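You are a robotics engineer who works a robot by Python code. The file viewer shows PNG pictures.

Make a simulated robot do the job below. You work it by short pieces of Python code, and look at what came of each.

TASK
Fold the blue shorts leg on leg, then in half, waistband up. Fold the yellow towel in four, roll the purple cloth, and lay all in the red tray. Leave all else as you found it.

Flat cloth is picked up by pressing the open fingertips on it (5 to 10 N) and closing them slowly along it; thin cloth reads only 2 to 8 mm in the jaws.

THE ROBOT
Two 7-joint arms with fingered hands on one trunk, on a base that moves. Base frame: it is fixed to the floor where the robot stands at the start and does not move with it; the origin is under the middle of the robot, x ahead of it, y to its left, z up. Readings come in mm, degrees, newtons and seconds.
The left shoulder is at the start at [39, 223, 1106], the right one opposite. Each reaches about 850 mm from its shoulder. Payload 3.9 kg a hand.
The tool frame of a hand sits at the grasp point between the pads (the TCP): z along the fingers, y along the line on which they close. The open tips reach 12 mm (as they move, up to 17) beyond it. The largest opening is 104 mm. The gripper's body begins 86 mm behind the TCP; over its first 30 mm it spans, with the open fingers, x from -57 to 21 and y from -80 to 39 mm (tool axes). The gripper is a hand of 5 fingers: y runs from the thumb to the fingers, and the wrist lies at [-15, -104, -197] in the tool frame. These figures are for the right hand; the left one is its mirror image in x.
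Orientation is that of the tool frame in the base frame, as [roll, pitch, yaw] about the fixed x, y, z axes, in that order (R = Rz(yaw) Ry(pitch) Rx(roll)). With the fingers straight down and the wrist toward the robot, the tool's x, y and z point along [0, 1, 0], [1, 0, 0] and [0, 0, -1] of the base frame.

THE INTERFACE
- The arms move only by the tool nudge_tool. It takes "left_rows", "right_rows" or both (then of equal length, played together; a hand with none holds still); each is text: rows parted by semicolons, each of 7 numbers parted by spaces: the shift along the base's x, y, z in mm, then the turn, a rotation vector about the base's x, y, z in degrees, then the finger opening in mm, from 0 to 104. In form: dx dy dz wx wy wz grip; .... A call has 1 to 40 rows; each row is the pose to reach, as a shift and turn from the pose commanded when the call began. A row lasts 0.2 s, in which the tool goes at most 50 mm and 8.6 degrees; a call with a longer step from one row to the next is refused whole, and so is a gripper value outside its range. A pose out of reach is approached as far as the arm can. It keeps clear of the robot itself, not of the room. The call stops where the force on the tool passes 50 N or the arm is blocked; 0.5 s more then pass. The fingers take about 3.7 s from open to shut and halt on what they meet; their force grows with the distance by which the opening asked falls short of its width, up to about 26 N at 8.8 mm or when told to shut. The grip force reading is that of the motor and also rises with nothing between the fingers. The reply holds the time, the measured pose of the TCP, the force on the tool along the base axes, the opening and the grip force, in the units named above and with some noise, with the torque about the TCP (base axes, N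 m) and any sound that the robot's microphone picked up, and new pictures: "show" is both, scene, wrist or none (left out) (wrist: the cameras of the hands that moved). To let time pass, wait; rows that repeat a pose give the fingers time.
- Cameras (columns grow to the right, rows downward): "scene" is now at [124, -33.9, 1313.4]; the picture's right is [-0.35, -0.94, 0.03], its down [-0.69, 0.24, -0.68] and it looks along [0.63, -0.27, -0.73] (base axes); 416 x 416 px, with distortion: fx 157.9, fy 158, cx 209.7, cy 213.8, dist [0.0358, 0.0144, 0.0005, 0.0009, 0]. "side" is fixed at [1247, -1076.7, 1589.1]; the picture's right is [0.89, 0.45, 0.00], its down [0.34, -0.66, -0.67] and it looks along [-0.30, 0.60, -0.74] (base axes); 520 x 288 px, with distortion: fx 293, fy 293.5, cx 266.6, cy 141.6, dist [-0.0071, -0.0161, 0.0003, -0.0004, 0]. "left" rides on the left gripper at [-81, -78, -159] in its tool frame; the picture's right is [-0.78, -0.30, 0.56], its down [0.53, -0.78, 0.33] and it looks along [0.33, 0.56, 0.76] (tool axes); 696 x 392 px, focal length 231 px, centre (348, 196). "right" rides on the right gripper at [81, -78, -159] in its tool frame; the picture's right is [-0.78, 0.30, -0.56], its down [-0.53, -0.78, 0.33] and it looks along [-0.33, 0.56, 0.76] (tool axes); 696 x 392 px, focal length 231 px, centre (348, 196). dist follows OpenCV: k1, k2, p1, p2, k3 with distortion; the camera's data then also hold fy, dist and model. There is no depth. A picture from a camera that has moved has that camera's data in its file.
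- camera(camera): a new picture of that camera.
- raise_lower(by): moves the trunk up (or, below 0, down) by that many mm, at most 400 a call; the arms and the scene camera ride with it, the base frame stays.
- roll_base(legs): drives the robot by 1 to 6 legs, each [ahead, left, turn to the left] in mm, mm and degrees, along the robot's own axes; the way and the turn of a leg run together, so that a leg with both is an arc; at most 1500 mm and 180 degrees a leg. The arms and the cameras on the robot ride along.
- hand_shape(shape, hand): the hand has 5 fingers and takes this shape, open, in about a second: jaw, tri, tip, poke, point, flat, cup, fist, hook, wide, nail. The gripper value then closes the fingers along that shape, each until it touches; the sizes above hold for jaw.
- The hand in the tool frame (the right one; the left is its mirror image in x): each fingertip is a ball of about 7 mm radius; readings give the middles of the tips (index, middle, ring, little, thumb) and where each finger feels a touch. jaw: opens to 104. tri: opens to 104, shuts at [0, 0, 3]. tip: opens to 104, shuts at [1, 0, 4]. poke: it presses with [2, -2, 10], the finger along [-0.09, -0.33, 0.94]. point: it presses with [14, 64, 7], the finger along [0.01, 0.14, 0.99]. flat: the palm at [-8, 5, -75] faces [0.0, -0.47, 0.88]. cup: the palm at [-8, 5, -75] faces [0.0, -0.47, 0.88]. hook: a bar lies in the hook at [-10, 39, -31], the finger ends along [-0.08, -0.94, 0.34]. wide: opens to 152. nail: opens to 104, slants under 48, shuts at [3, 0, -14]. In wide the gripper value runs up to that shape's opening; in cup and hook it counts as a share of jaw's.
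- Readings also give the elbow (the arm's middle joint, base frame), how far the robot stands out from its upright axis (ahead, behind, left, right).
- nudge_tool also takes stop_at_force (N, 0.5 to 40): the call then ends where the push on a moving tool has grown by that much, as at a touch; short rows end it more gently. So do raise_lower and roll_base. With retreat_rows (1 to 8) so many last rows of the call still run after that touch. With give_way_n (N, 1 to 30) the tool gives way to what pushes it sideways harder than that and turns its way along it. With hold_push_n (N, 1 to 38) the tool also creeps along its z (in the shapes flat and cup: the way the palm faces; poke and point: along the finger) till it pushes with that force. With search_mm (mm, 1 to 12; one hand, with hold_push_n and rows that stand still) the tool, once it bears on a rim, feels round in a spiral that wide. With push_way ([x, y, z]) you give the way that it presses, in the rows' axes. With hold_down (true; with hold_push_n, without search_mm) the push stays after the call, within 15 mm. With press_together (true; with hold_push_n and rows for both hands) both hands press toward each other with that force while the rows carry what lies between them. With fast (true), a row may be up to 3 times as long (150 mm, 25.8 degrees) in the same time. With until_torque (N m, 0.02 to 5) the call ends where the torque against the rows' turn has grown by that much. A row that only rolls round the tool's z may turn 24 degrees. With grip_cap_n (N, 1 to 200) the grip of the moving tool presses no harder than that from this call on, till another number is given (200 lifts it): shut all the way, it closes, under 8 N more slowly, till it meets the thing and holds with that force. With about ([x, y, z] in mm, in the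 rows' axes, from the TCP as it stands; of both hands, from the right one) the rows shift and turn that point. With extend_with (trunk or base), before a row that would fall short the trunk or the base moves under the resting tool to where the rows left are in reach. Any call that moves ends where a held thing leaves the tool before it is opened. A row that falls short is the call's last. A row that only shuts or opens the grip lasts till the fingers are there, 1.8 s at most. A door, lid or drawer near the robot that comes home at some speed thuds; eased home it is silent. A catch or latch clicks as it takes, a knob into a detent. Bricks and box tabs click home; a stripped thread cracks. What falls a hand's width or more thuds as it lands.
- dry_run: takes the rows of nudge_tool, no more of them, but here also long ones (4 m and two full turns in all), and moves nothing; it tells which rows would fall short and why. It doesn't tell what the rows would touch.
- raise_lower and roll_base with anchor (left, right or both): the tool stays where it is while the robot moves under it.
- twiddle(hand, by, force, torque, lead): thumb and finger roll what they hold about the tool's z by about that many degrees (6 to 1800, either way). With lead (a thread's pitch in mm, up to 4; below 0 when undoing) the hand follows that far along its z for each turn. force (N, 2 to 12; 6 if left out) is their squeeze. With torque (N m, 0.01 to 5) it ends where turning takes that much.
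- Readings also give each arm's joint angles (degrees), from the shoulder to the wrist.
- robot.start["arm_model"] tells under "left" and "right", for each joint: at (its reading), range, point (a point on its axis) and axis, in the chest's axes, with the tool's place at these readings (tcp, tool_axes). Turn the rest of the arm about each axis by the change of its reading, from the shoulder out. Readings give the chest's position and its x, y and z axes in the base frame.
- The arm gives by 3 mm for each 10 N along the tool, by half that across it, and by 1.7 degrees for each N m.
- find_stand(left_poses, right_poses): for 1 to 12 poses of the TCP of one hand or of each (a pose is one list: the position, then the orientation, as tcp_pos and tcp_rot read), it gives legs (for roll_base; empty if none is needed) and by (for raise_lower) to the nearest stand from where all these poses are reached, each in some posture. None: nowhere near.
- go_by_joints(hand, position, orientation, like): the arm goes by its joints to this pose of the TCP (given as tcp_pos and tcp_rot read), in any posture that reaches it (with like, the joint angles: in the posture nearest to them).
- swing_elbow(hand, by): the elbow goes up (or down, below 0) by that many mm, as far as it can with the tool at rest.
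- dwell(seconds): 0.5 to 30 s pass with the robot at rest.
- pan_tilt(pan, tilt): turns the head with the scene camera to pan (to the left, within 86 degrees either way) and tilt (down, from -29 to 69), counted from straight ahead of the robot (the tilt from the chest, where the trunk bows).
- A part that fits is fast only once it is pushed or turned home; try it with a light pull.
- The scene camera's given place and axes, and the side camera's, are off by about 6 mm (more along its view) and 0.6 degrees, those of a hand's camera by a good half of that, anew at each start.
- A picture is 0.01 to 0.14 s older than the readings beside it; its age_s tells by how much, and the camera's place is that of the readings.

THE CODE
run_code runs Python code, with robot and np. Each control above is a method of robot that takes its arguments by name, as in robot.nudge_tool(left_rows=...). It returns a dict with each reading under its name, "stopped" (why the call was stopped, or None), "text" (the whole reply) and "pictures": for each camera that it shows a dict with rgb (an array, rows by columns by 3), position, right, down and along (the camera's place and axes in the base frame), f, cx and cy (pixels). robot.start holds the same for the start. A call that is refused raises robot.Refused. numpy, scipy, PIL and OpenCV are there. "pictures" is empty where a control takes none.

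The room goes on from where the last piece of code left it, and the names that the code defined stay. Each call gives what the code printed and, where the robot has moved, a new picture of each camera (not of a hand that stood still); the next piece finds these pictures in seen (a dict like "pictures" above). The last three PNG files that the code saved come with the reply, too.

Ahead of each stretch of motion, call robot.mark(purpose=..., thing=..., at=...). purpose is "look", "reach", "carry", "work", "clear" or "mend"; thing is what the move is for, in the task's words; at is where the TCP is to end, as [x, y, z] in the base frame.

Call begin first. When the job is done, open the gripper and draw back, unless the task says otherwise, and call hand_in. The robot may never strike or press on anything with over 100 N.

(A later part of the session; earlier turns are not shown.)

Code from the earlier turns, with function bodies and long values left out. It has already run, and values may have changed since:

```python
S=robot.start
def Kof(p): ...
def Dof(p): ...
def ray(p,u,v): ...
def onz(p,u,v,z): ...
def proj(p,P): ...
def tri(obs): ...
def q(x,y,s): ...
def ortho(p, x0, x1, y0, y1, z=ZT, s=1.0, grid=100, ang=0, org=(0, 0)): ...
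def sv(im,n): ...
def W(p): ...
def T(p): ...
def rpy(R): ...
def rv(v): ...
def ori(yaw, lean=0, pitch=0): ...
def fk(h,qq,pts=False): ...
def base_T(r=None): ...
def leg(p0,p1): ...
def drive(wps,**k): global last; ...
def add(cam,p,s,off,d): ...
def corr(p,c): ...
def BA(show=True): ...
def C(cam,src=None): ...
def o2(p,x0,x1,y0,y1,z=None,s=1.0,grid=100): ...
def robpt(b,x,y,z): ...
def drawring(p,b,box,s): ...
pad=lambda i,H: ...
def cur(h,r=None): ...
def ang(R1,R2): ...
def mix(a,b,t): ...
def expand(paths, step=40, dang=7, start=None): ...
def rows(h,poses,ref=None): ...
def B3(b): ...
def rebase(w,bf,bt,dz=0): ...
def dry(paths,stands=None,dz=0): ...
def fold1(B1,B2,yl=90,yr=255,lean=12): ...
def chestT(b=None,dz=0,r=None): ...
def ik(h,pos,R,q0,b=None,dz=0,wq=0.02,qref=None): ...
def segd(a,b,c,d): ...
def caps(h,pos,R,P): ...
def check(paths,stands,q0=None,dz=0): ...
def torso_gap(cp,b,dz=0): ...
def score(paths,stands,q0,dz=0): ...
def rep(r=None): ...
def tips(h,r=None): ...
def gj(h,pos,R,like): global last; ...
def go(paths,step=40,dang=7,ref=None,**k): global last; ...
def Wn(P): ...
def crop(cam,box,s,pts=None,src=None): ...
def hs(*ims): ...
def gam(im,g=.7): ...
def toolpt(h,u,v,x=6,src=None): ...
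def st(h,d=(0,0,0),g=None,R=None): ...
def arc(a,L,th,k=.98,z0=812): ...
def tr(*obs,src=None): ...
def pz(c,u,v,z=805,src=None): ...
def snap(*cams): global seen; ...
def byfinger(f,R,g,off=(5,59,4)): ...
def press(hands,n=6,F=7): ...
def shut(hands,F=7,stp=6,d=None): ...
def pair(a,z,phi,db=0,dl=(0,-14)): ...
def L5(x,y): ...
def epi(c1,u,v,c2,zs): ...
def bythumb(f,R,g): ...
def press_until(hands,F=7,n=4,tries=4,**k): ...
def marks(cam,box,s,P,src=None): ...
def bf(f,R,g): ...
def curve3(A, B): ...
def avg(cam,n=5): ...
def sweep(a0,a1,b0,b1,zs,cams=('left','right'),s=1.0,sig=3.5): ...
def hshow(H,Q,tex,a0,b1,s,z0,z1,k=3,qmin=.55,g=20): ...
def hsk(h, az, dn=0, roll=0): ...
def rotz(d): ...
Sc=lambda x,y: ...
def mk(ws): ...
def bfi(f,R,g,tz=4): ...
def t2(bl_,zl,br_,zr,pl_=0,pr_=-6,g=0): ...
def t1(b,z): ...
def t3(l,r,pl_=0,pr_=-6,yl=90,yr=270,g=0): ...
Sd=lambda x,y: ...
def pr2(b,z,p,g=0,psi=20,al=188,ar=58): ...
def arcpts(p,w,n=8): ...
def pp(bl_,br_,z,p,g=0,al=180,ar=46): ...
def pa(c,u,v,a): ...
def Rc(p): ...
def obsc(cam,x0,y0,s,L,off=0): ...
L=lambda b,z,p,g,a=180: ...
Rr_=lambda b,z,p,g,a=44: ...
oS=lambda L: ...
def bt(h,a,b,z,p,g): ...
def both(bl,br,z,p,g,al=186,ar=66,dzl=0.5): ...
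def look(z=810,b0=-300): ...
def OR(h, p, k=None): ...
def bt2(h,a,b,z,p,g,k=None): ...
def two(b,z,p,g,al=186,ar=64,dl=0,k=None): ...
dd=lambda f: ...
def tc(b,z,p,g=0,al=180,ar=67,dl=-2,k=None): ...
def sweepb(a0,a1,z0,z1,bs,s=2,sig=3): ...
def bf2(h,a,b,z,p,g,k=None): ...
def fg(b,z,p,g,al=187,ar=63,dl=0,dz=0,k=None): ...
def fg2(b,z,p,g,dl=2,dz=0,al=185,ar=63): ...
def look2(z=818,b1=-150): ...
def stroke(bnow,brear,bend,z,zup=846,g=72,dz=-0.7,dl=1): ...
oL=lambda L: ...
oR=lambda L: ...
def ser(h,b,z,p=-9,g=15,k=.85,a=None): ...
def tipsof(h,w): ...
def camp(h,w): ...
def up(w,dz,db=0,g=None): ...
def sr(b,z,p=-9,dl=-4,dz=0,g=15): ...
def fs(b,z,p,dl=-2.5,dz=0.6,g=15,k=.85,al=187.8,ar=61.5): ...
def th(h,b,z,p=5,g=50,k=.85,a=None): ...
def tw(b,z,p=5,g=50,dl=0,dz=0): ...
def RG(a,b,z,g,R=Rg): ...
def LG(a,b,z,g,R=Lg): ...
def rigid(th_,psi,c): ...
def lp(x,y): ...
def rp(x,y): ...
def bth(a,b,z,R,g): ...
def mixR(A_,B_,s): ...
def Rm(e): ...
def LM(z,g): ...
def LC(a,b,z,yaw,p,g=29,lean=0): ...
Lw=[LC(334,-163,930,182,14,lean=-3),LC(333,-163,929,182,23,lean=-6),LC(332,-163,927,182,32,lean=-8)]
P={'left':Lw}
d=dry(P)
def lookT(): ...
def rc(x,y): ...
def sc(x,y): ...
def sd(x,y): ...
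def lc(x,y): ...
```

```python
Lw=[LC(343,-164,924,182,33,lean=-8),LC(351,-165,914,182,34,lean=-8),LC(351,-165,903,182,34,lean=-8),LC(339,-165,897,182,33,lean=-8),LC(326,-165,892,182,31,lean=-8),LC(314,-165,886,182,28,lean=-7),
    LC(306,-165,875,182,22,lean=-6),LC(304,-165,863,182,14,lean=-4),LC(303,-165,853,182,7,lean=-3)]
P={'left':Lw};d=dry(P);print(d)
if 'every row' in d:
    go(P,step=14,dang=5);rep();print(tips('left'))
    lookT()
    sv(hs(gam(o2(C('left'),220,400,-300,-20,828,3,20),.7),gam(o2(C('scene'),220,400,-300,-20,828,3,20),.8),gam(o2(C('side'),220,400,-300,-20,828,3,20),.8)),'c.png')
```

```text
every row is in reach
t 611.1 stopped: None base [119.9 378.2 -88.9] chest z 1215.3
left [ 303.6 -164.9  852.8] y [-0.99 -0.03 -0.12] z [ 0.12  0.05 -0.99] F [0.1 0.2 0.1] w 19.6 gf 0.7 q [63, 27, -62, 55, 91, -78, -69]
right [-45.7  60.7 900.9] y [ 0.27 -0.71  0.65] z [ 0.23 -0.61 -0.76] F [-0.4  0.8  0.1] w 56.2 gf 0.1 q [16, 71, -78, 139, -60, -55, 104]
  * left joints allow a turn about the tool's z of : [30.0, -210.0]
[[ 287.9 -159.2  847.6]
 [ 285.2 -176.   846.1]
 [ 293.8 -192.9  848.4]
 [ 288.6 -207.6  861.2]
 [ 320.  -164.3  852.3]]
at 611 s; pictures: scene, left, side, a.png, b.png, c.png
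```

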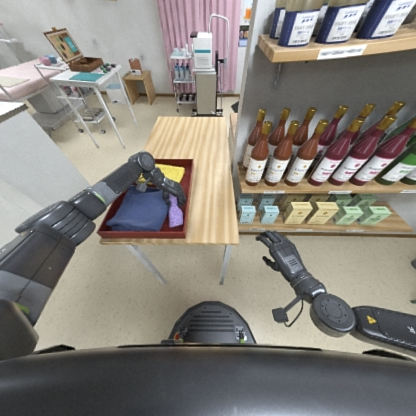

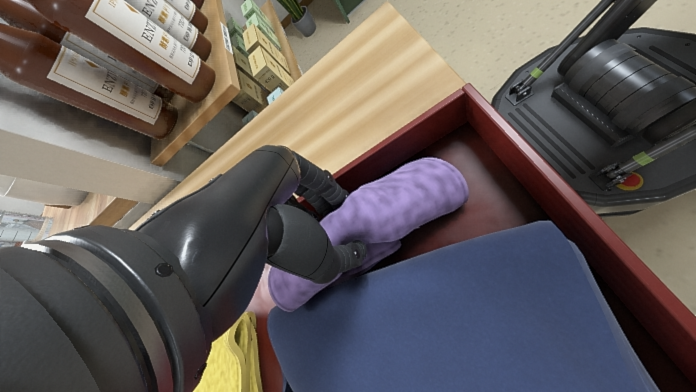

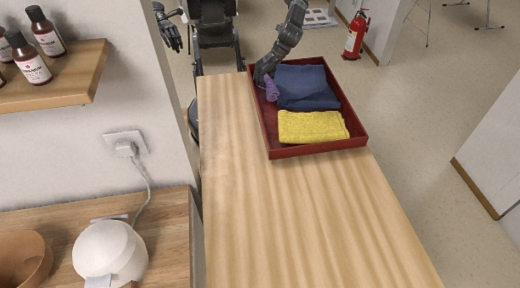

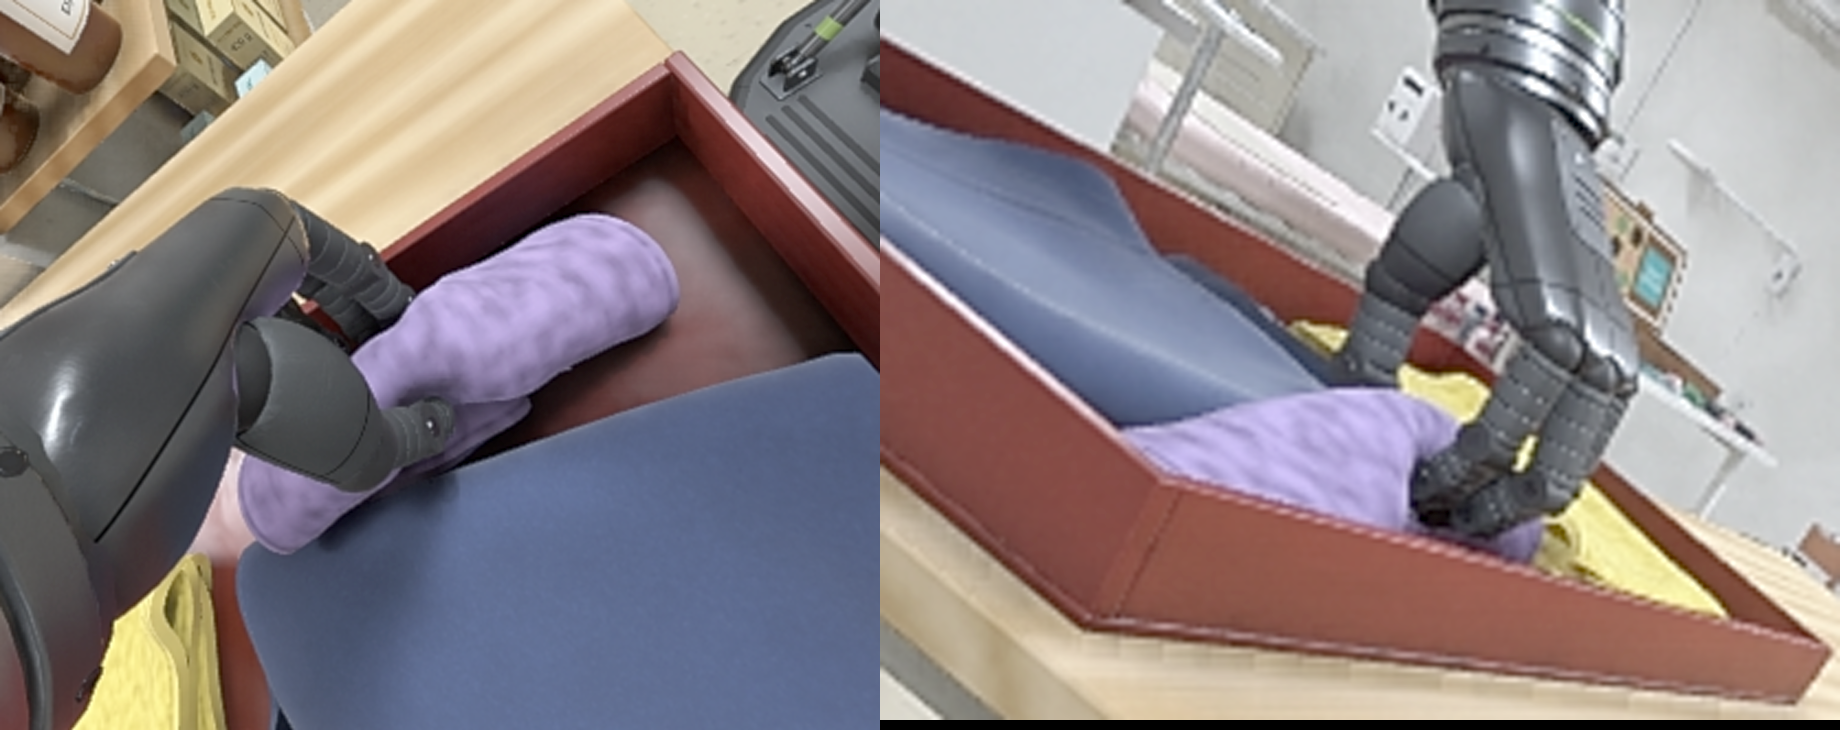

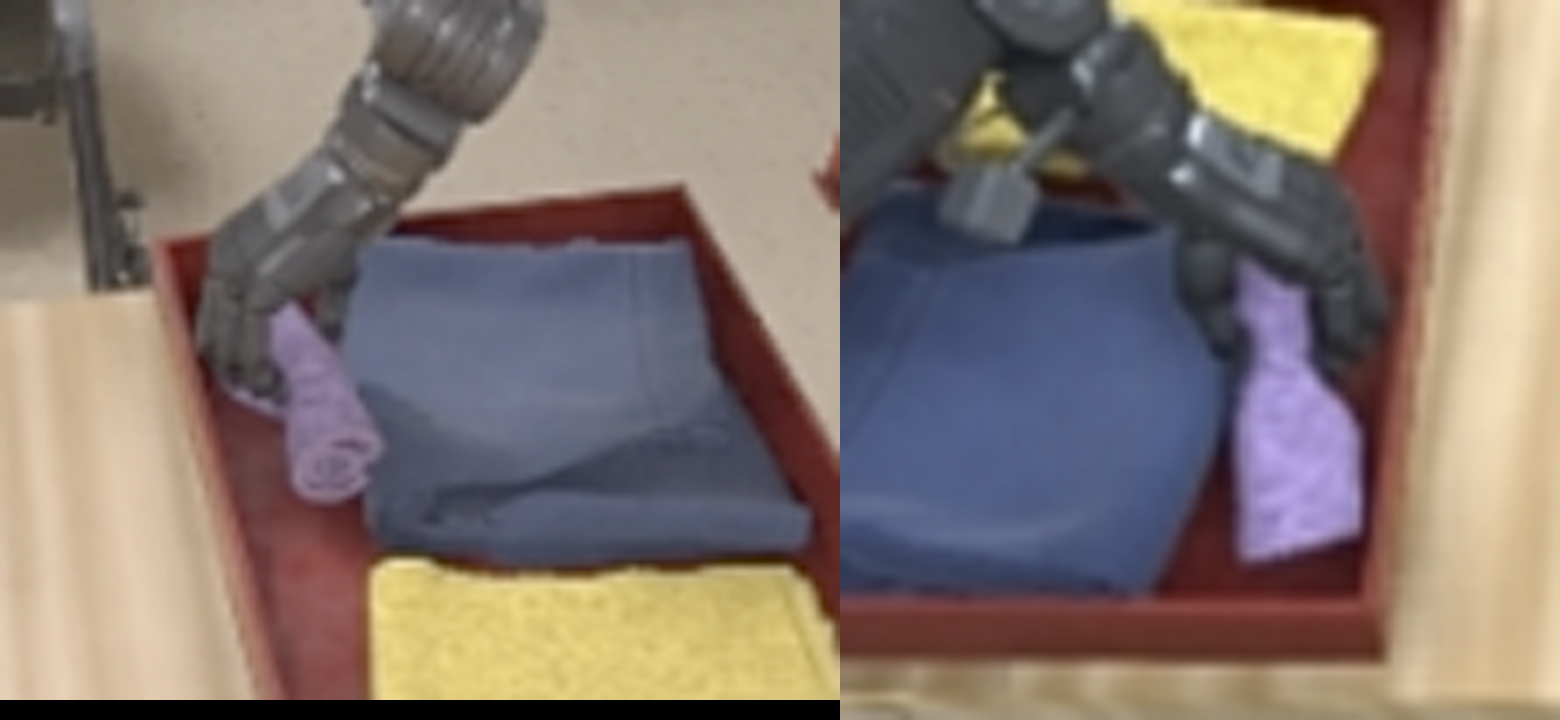

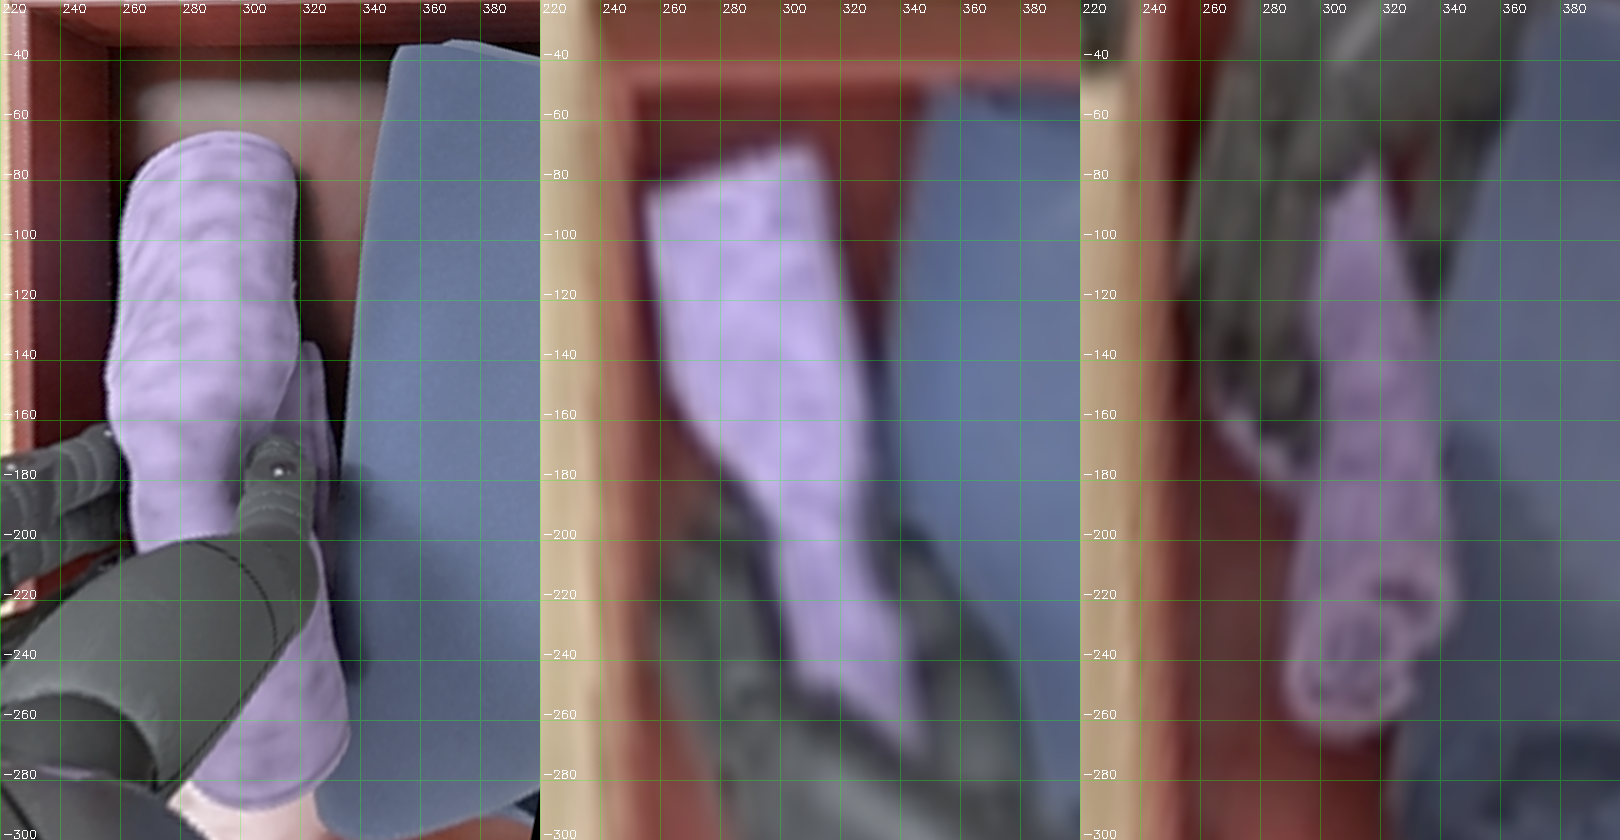

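```python
Lw=[LC(302,-164,846,181.5,0,lean=-2),LC(300,-163,840,181,-7,lean=-1),LC(297,-163,836,180.5,-14),LC(293,-163,833.5,180,-21)]
P={'left':Lw};d=dry(P);print(d)
def lookC(z=828): sv(hs(gam(o2(C('left'),220,400,-300,-20,z,3,20),.7),gam(o2(C('scene'),220,400,-300,-20,z,3,20),.8),gam(o2(C('side'),220,400,-300,-20,z,3,20),.8)),'c.png')
if 'every row' in d:
    go(P,step=14,dang=5);rep();print(tips('left'))
    lookT();lookC()
```

```text
every row is in reach
t 613.2 stopped: None base [119.9 378.2 -88.9] chest z 1215.3
left [ 293.  -162.8  833.8] y [-0.93 -0.    0.36] z [-0.36  0.   -0.93] F [ 0.6 -0.4  0.8] w 19.6 gf 0.6 q [54, 25, -46, 40, 109, -81, -96]
right [-45.8  60.7 901. ] y [ 0.27 -0.71  0.65] z [ 0.23 -0.61 -0.76] F [-0.4  0.8  0.1] w 56.2 gf 0.0 q [16, 71, -78, 139, -60, -55, 104]
  * left joints allow a turn about the tool's z of : [10.0, -230.0]
[[ 276.8 -156.9  836.2]
 [ 273.6 -173.7  837.1]
 [ 282.2 -190.7  836.1]
 [ 283.5 -204.6  850.5]
 [ 307.3 -162.8  825.6]]
at 613 s; pictures: scene, left, side, a.png, b.png, c.png
```

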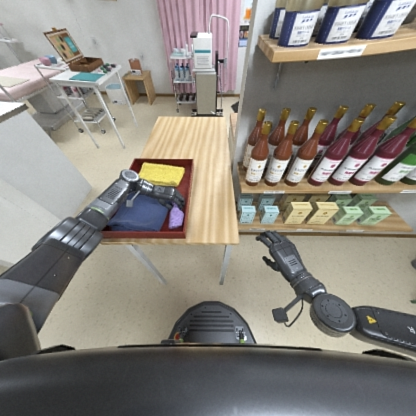

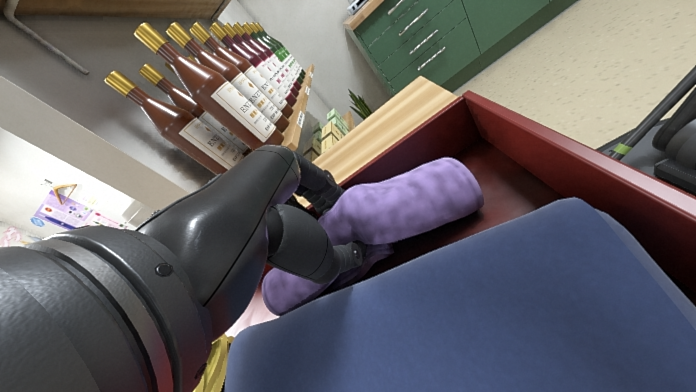

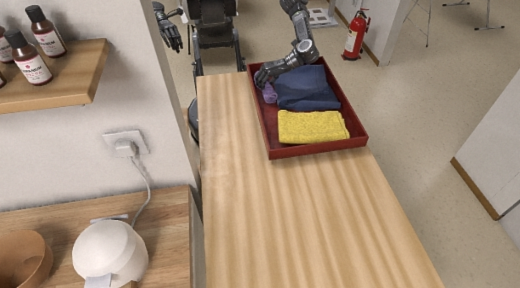

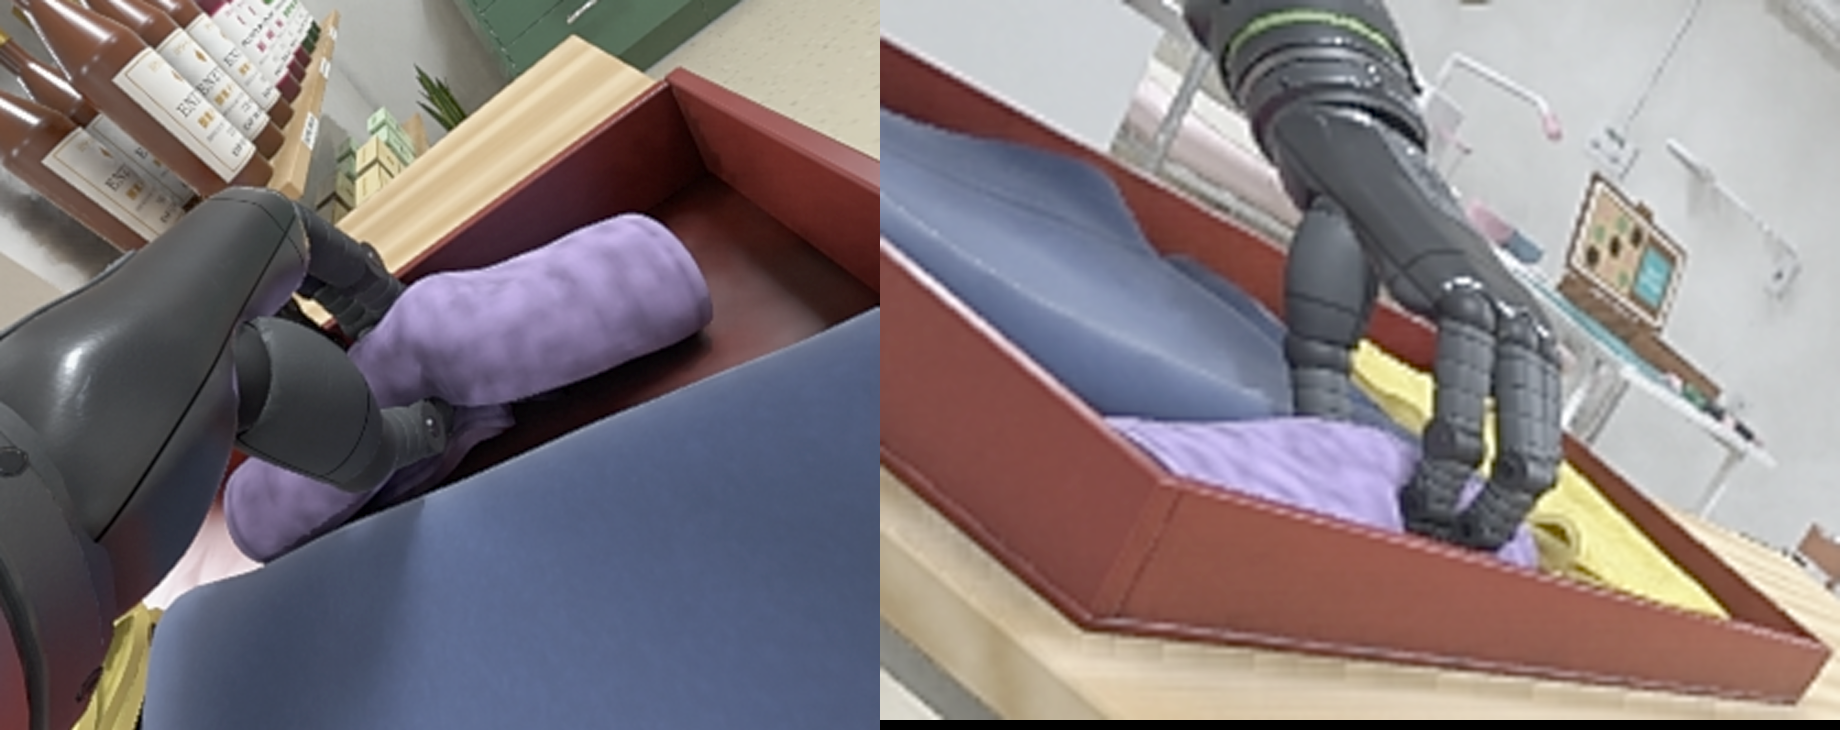

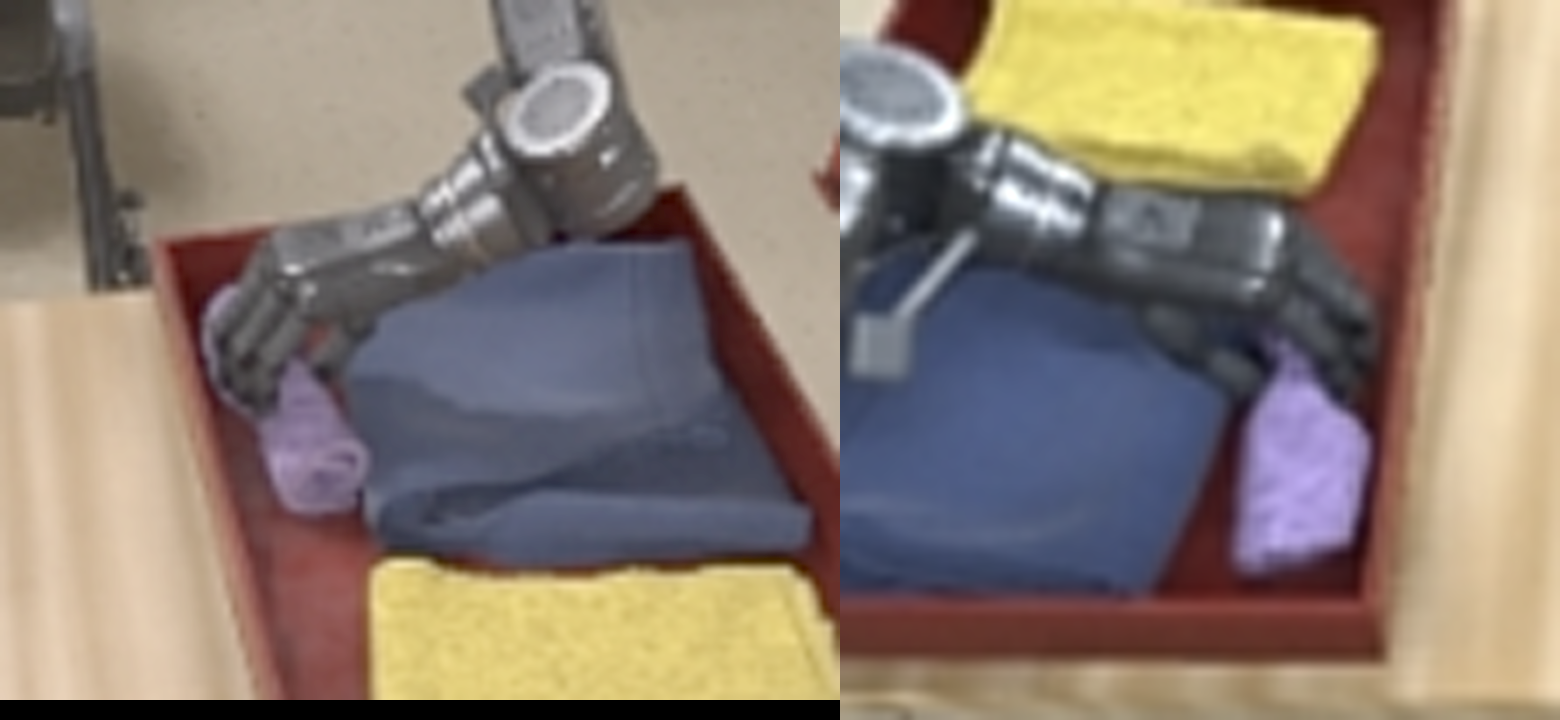

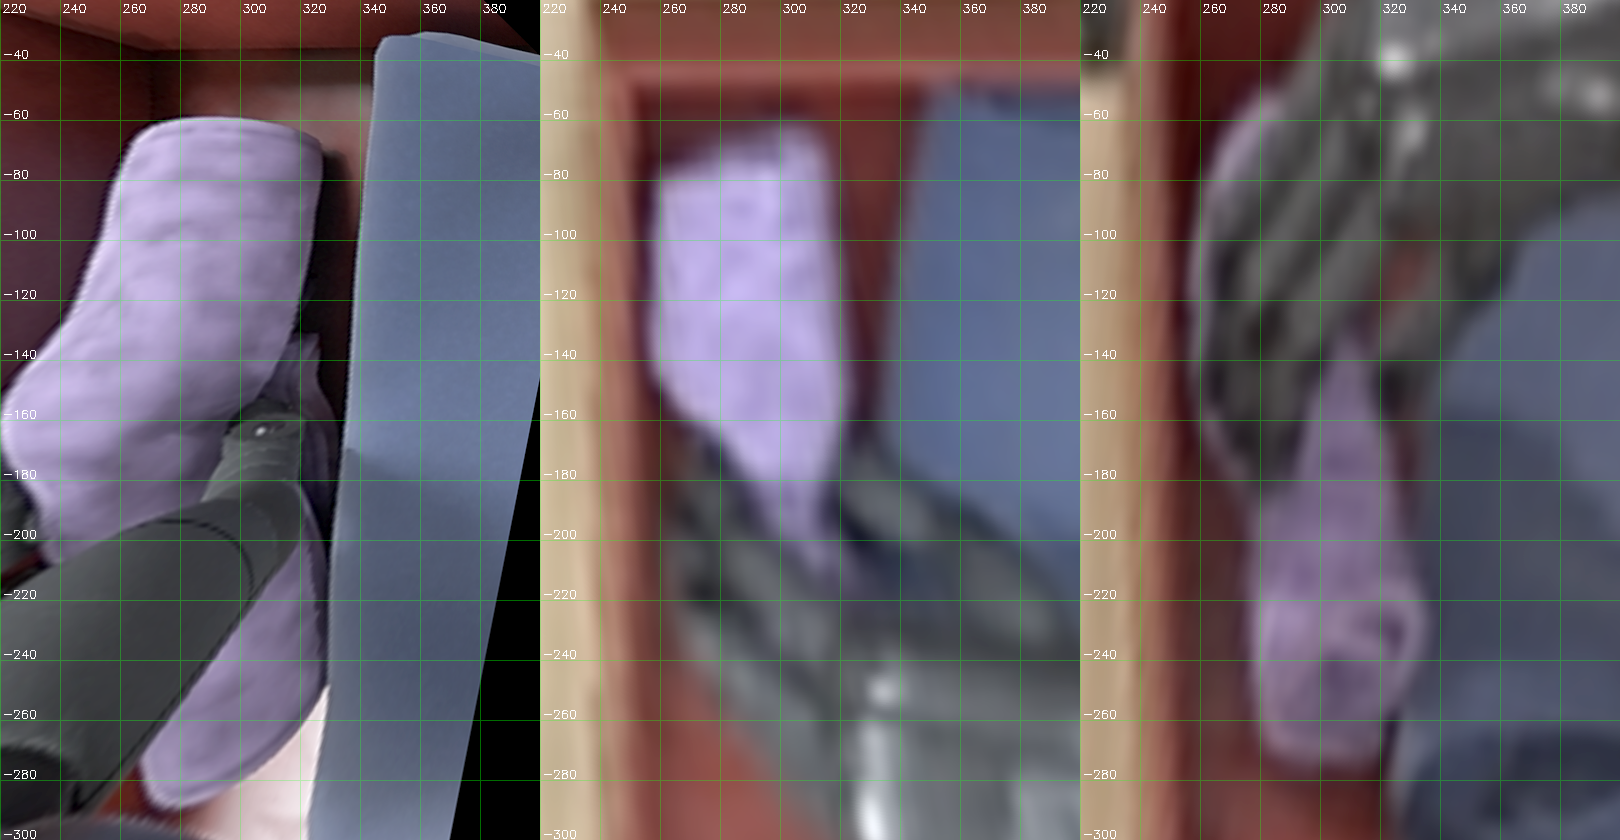

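```python
R21=ori(180,0,-21)
Lw=[bth(314,-163,824,R21,33),bth(317,-163,824,R21,37),bth(320,-163,826,R21,42),bth(323,-163,829,R21,46),bth(325,-163,833,R21,50),bth(326,-163,843,ori(180,0,-19),52),bth(327,-163,860,ori(181,0,-15),52),bth(330,-160,885,ori(183,0,-10),52),bth(335,-150,920,ori(188,0,-5),52)]
for w in Lw: print(w[0].round(),tipsof('left',w)[[1,4]].tolist())
P={'left':Lw};d=dry(P);print(d)
if 'every row' in d:
    robot.mark(purpose='clear',thing='purple cloth',at=W(Lw[-1][0]).tolist())
    go(P,step=18,dang=5);rep();print(tips('left'))
    lookT();lookC()
```

```text
[ 293. -163.  836.] [[269.3, -174.0, 840.0], [314.0, -163.0, 824.0]]
[ 294. -163.  836.] [[268.5, -174.0, 841.4], [317.0, -163.0, 824.0]]
[ 295. -163.  839.] [[266.9, -174.0, 845.2], [320.0, -163.0, 826.0]]
[ 296. -163.  843.] [[266.1, -174.0, 849.7], [323.0, -163.0, 829.0]]
[ 296. -163.  848.] [[264.4, -174.0, 855.1], [325.0, -163.0, 833.0]]
[ 295. -163.  857.] [[262.8, -174.0, 863.6], [326.0, -163.0, 843.0]]
[ 295. -164.  872.] [[262.7, -175.1, 876.1], [327.0, -163.0, 860.0]]
[ 298. -162.  894.] [[265.0, -174.4, 895.5], [330.0, -160.0, 885.0]]
[ 302. -155.  926.] [[270.8, -170.1, 924.7], [335.0, -150.0, 920.0]]
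every row is in reach
t 616.2 stopped: None base [119.9 378.2 -88.9] chest z 1215.8
left [ 302.1 -155.   925.3] y [-0.99 -0.14  0.09] z [-0.09 -0.01 -1.  ] F [ 0.  -0.3  0.2] w 51.1 gf 0.1 q [60, 36, -53, 71, 98, -75, -61]
right [-45.6  60.7 900.9] y [ 0.27 -0.71  0.65] z [ 0.23 -0.61 -0.76] F [-0.3  0.7  0.1] w 56.2 gf 0.1 q [16, 71, -78, 139, -60, -55, 104]
  * left joints allow a turn about the tool's z of : [80.0, -230.0]
[[ 268.1 -152.8  924. ]
 [ 270.6 -171.6  924.3]
 [ 272.6 -187.1  927.5]
 [ 274.2 -201.8  940.5]
 [ 334.9 -150.3  919.7]]
at 616 s; pictures: scene, left, side, a.png, b.png, c.png
```

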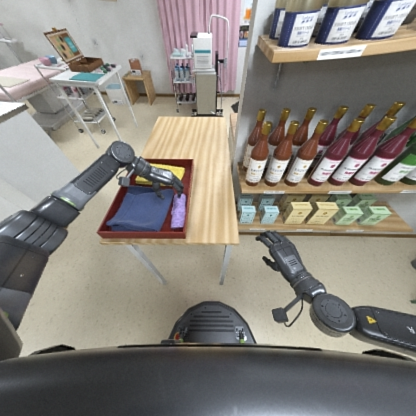

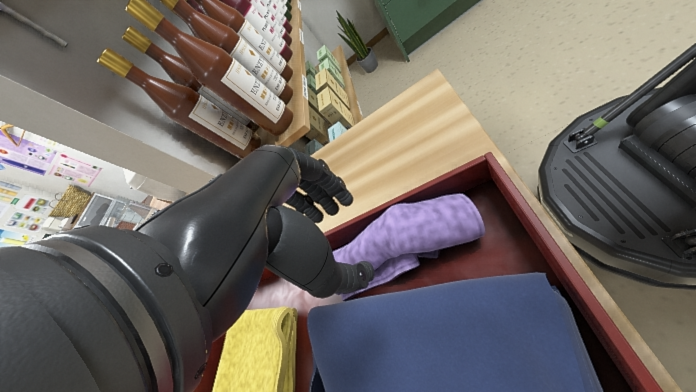

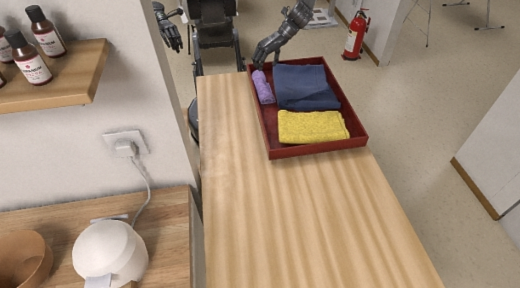

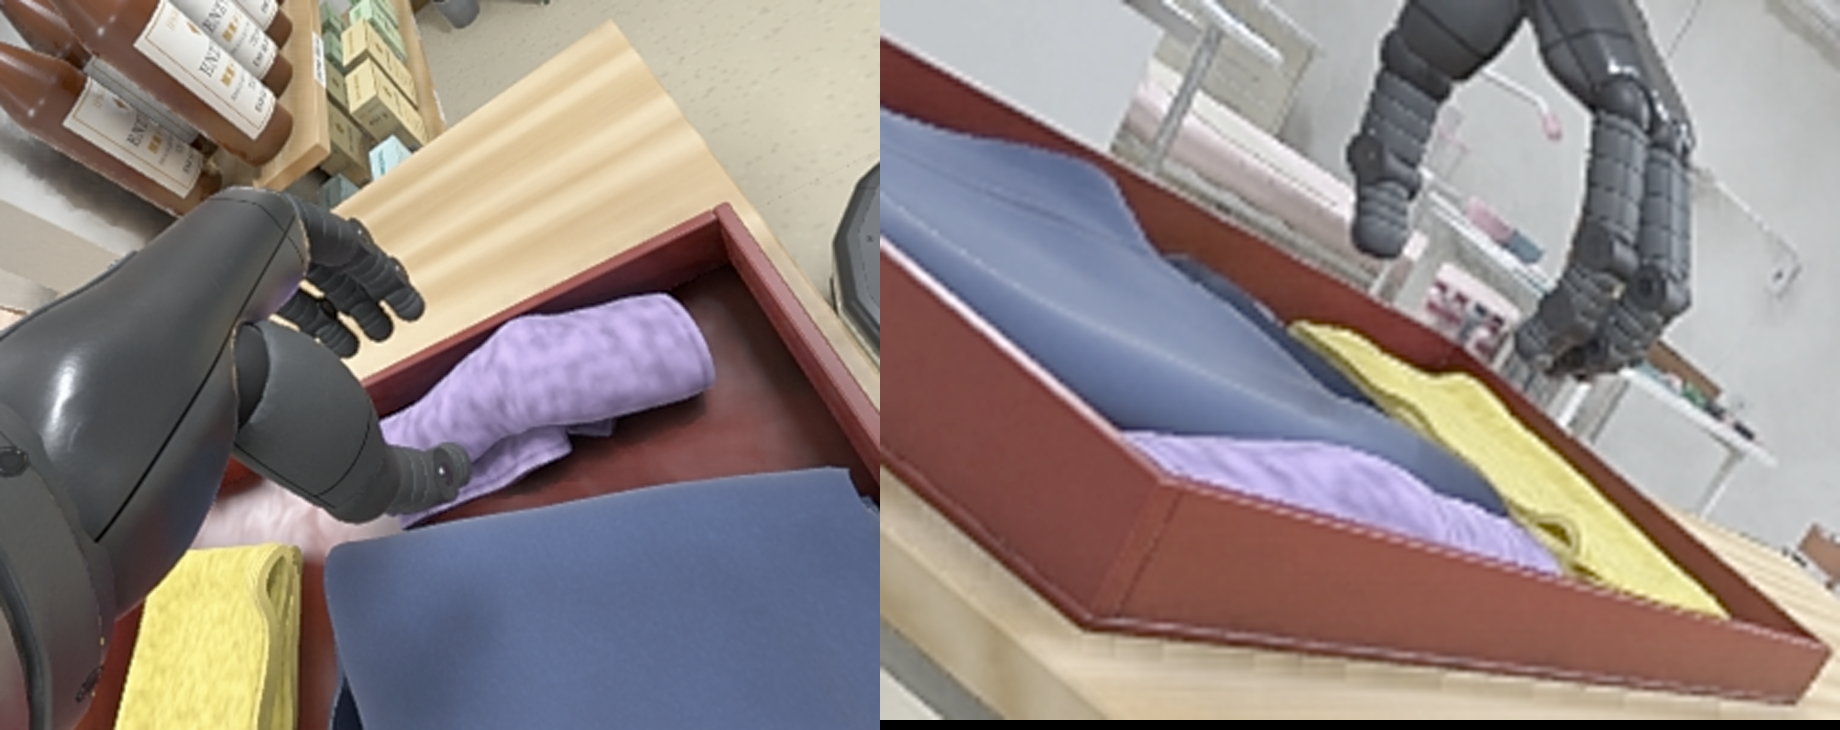

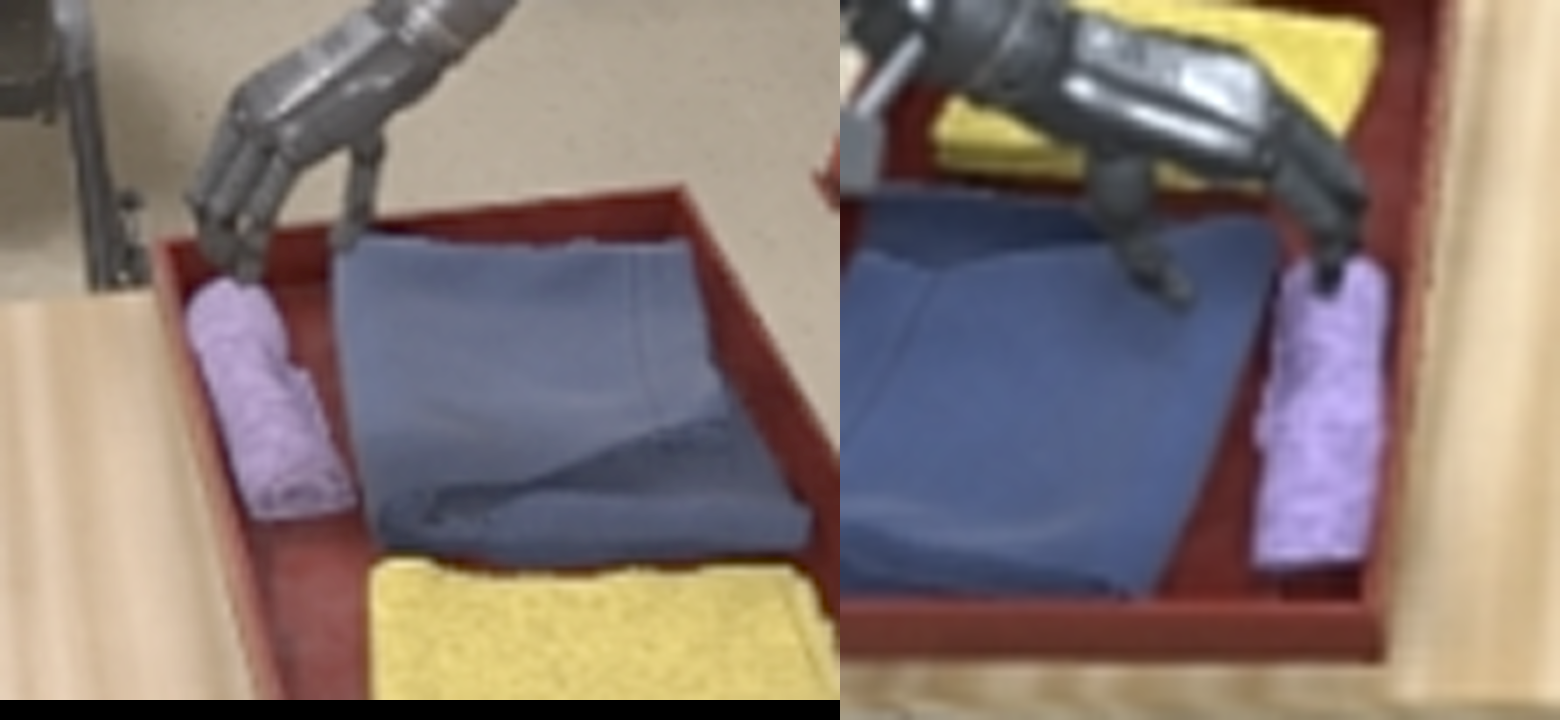

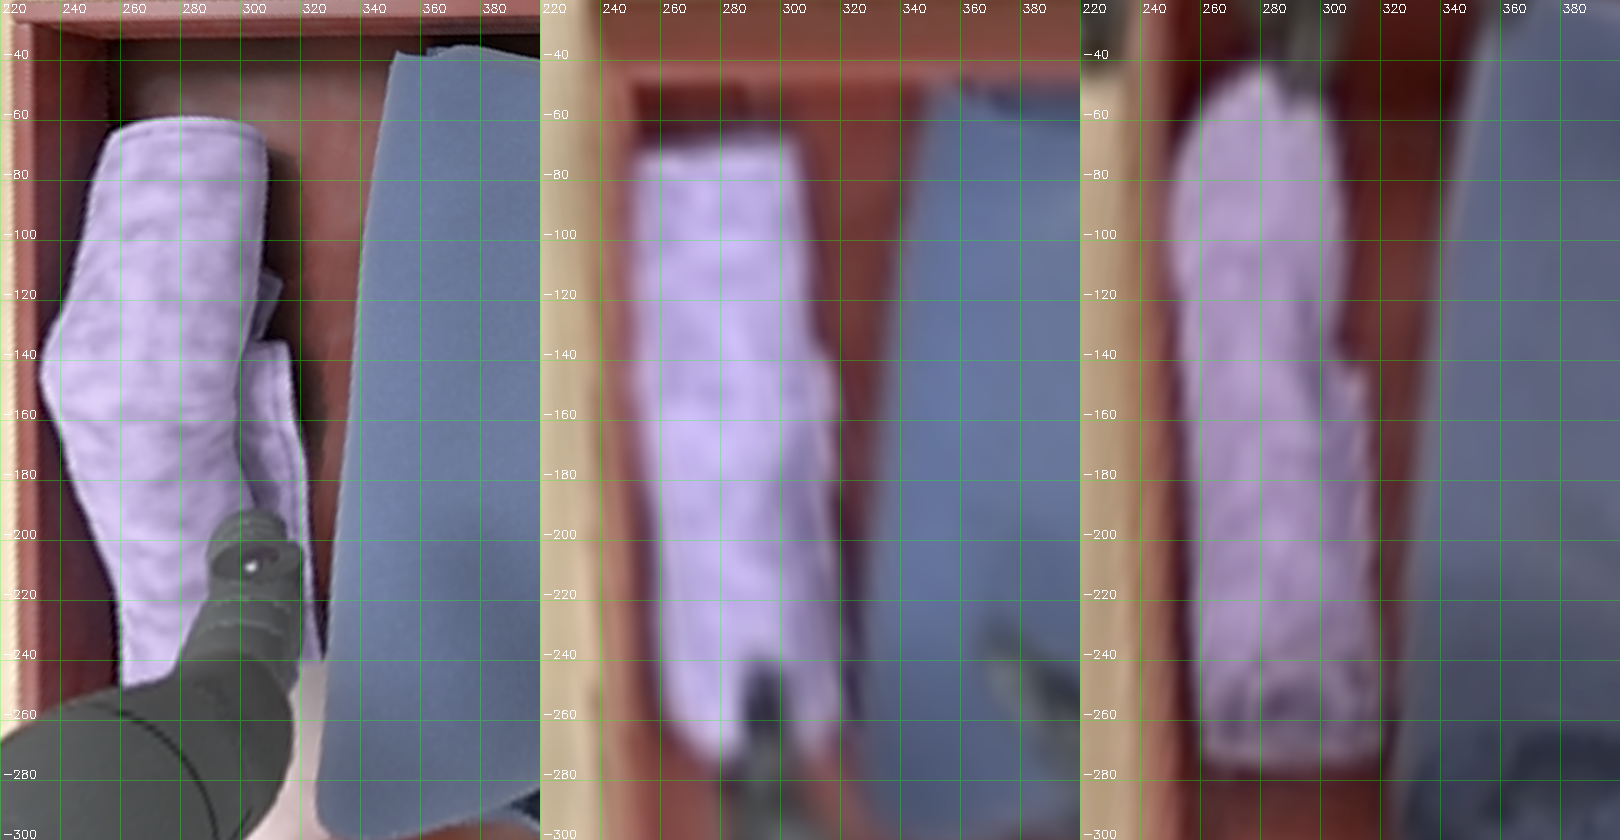

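```python
avg('left',8);avg('side',10);avg('scene',8)
sv(gam(crop('left',(320,170,510,320),7),.6),'a.png')
sv(hs(gam(crop('side',(243,60,293,112),14),.8),gam(crop('scene',(160,182,200,238),13),.9)),'b.png')
print(T(C('left')['position']).round())
for x,y in [(610,432),(570,452),(712,385),(668,295),(520,315)]:
    print([pz('left',*lc(x,y)[1:],z).tolist() for z in (810,825,840,855)])
```

```text
[ 387.  -61. 1078.]
[[307.2, -117.2, 810.0], [311.6, -114.1, 825.0], [316.1, -110.9, 840.0], [320.5, -107.8, 855.0]]
[[310.4, -140.2, 810.0], [314.7, -135.8, 825.0], [319.0, -131.4, 840.0], [323.2, -126.9, 855.0]]
[[301.4, -65.0, 810.0], [306.2, -64.7, 825.0], [310.9, -64.5, 840.0], [315.7, -64.3, 855.0]]
[[249.1, -63.8, 810.0], [256.8, -63.7, 825.0], [264.5, -63.5, 840.0], [272.2, -63.3, 855.0]]
[[221.5, -144.3, 810.0], [230.8, -139.6, 825.0], [240.0, -135.0, 840.0], [249.2, -130.3, 855.0]]
at 616 s; pictures: a.png, b.png
```

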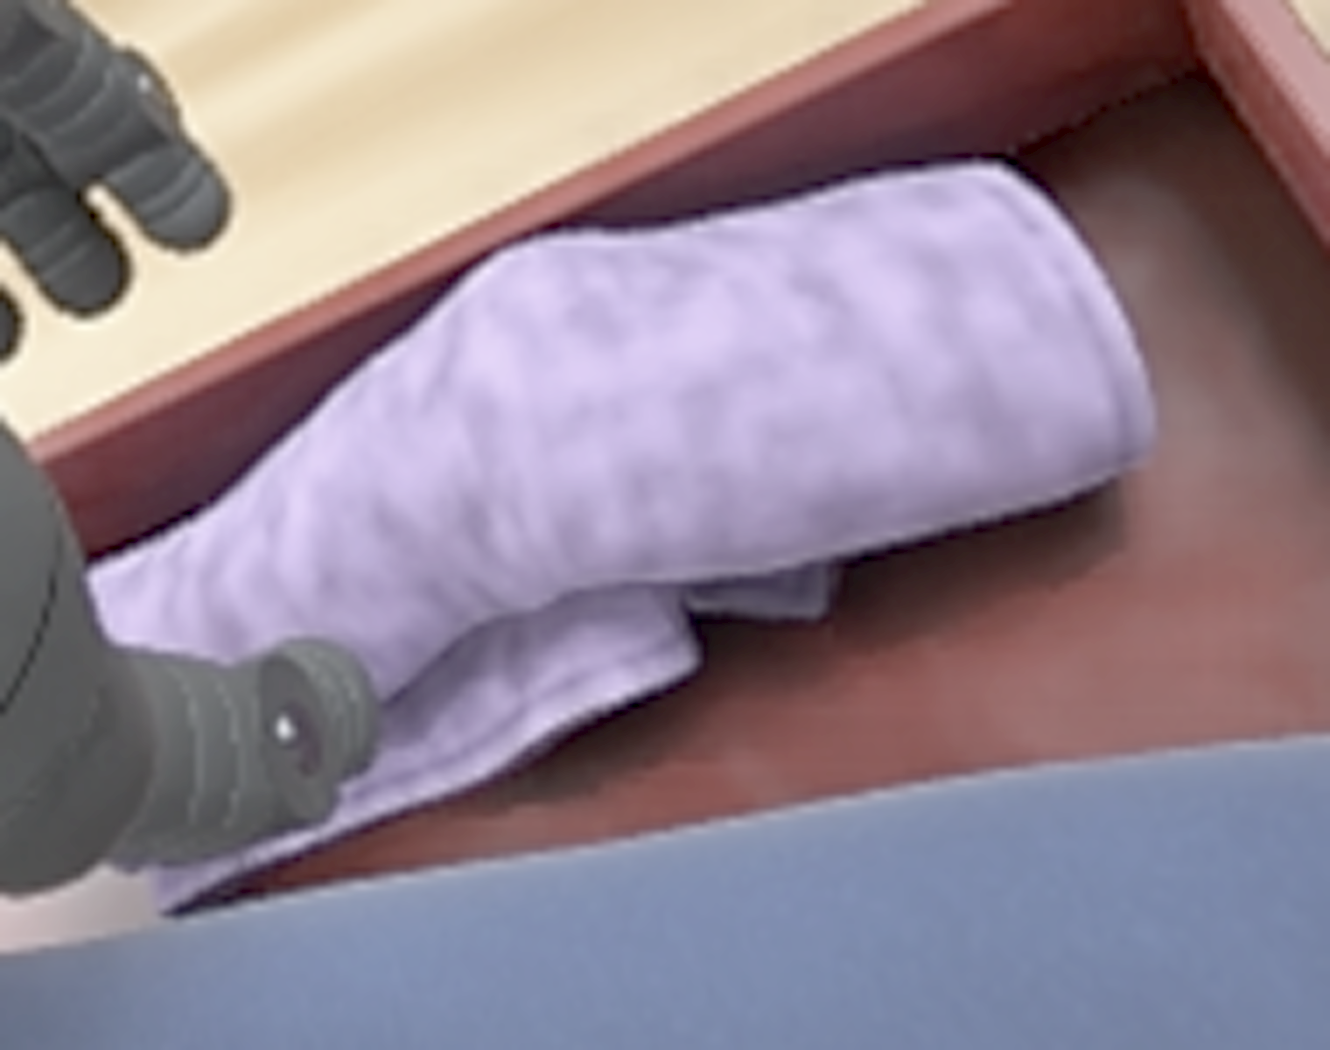

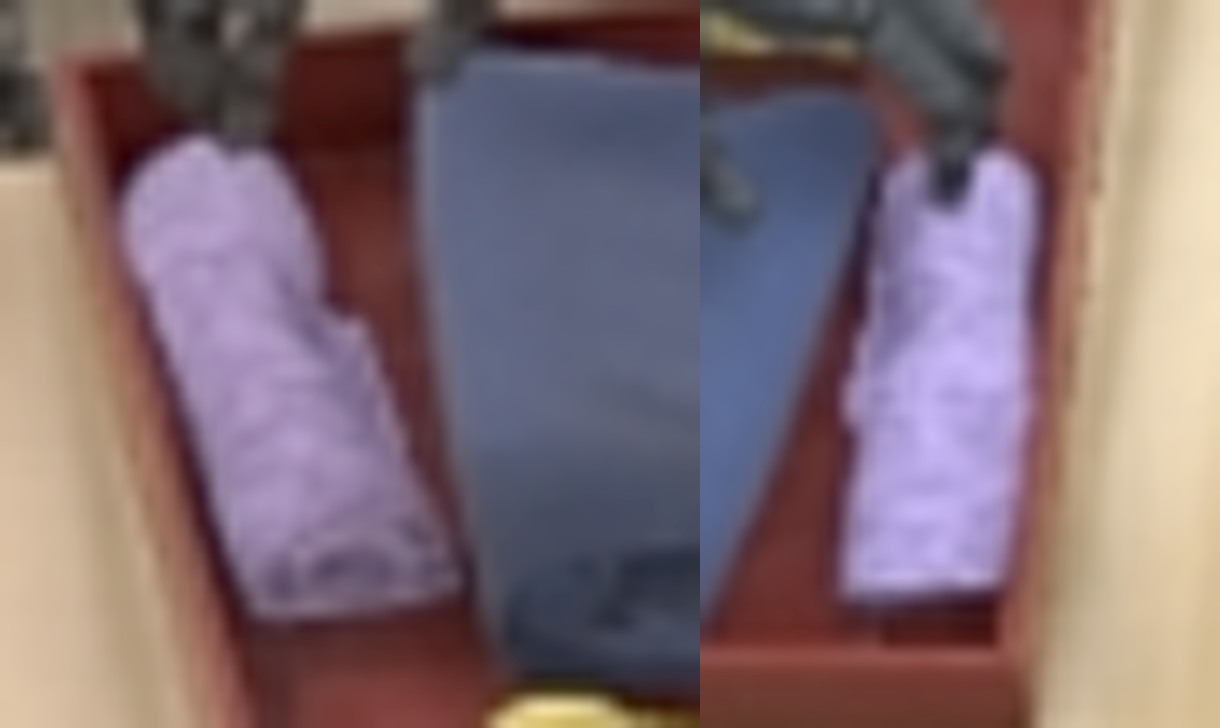

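```python
view1={k:dict(v) for k,v in seen.items()}
R33=ori(186,0,-33)
Lw=[bth(330,-138,895,ori(187,0,-14),60),bth(326,-124,868,ori(186,0,-23),68),bth(323,-114,845,ori(186,0,-30),76),bth(321,-112,830,R33,80),bth(318,-114,823.5,R33,80)]
for w in Lw: print(w[0].round(),tipsof('left',w)[[0,1,3,4]].tolist())
Lm=[bth(310,-119,822,R33,80),bth(303,-122,821.5,R33,80),bth(303,-122,818.3,R33,80),bth(304,-95,818.3,R33,80),bth(306,-68,818.3,R33,80),bth(320,-66,830,R33,80)]
print(dry({'left':Lw+Lm}))
P={'left':Lw};d=dry(P);print(d)
if 'every row' in d:
    robot.mark(purpose='mend',thing='purple cloth',at=W(Lm[2][0]).tolist())
    go(P,step=25,dang=6);rep();print(tips('left'))
    avg('left',5);avg('side',5);avg('scene',4)
    sv(gam(crop('left',(240,120,560,380),4.2),.55),'a.png')
    sv(hs(gam(crop('side',(225,30,345,130),7),.7),crop('scene',(125,165,205,245),9)),'b.png')
```

```text
[ 295. -142.  907.] [[257.4, -140.9, 912.4], [259.3, -157.8, 912.0], [265.3, -188.3, 929.2], [330.0, -138.0, 895.0]]
[ 289. -128.  887.] [[249.6, -126.0, 899.7], [251.2, -142.9, 899.2], [259.3, -173.2, 915.9], [326.0, -124.0, 868.0]]
[ 285. -118.  871.] [[244.1, -116.3, 889.7], [245.7, -133.2, 889.3], [255.8, -163.3, 905.3], [323.0, -114.0, 845.0]]
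[ 283. -116.  859.] [[241.2, -114.4, 881.0], [242.7, -131.3, 880.5], [253.7, -161.3, 896.1], [321.0, -112.0, 830.0]]
[ 280. -118.  852.] [[238.2, -116.4, 874.5], [239.7, -133.3, 874.0], [250.7, -163.3, 889.6], [318.0, -114.0, 823.5]]
every row is in reach
every row is in reach
t 618.3 stopped: None base [119.9 378.2 -88.9] chest z 1215.1
left [ 280.7 -117.1  852.9] y [-0.84 -0.09  0.54] z [-0.54 -0.06 -0.84] F [0.  0.  0.3] w 79.2 gf 0.1 q [40, 34, -40, 63, 119, -71, -90]
right [-45.7  61.  901.1] y [ 0.28 -0.71  0.65] z [ 0.23 -0.61 -0.76] F [-0.4  0.8  0.1] w 56.2 gf 0.0 q [16, 71, -78, 139, -60, -55, 103]
  * left joints allow a turn about the tool's z of : [90.0, -50.0]
[[ 238.4 -115.1  874.9]
 [ 240.3 -133.   874.4]
 [ 243.1 -148.3  878.2]
 [ 253.6 -163.5  892. ]
 [ 319.2 -112.4  824. ]]
at 618 s; pictures: scene, left, side, a.png, b.png
```

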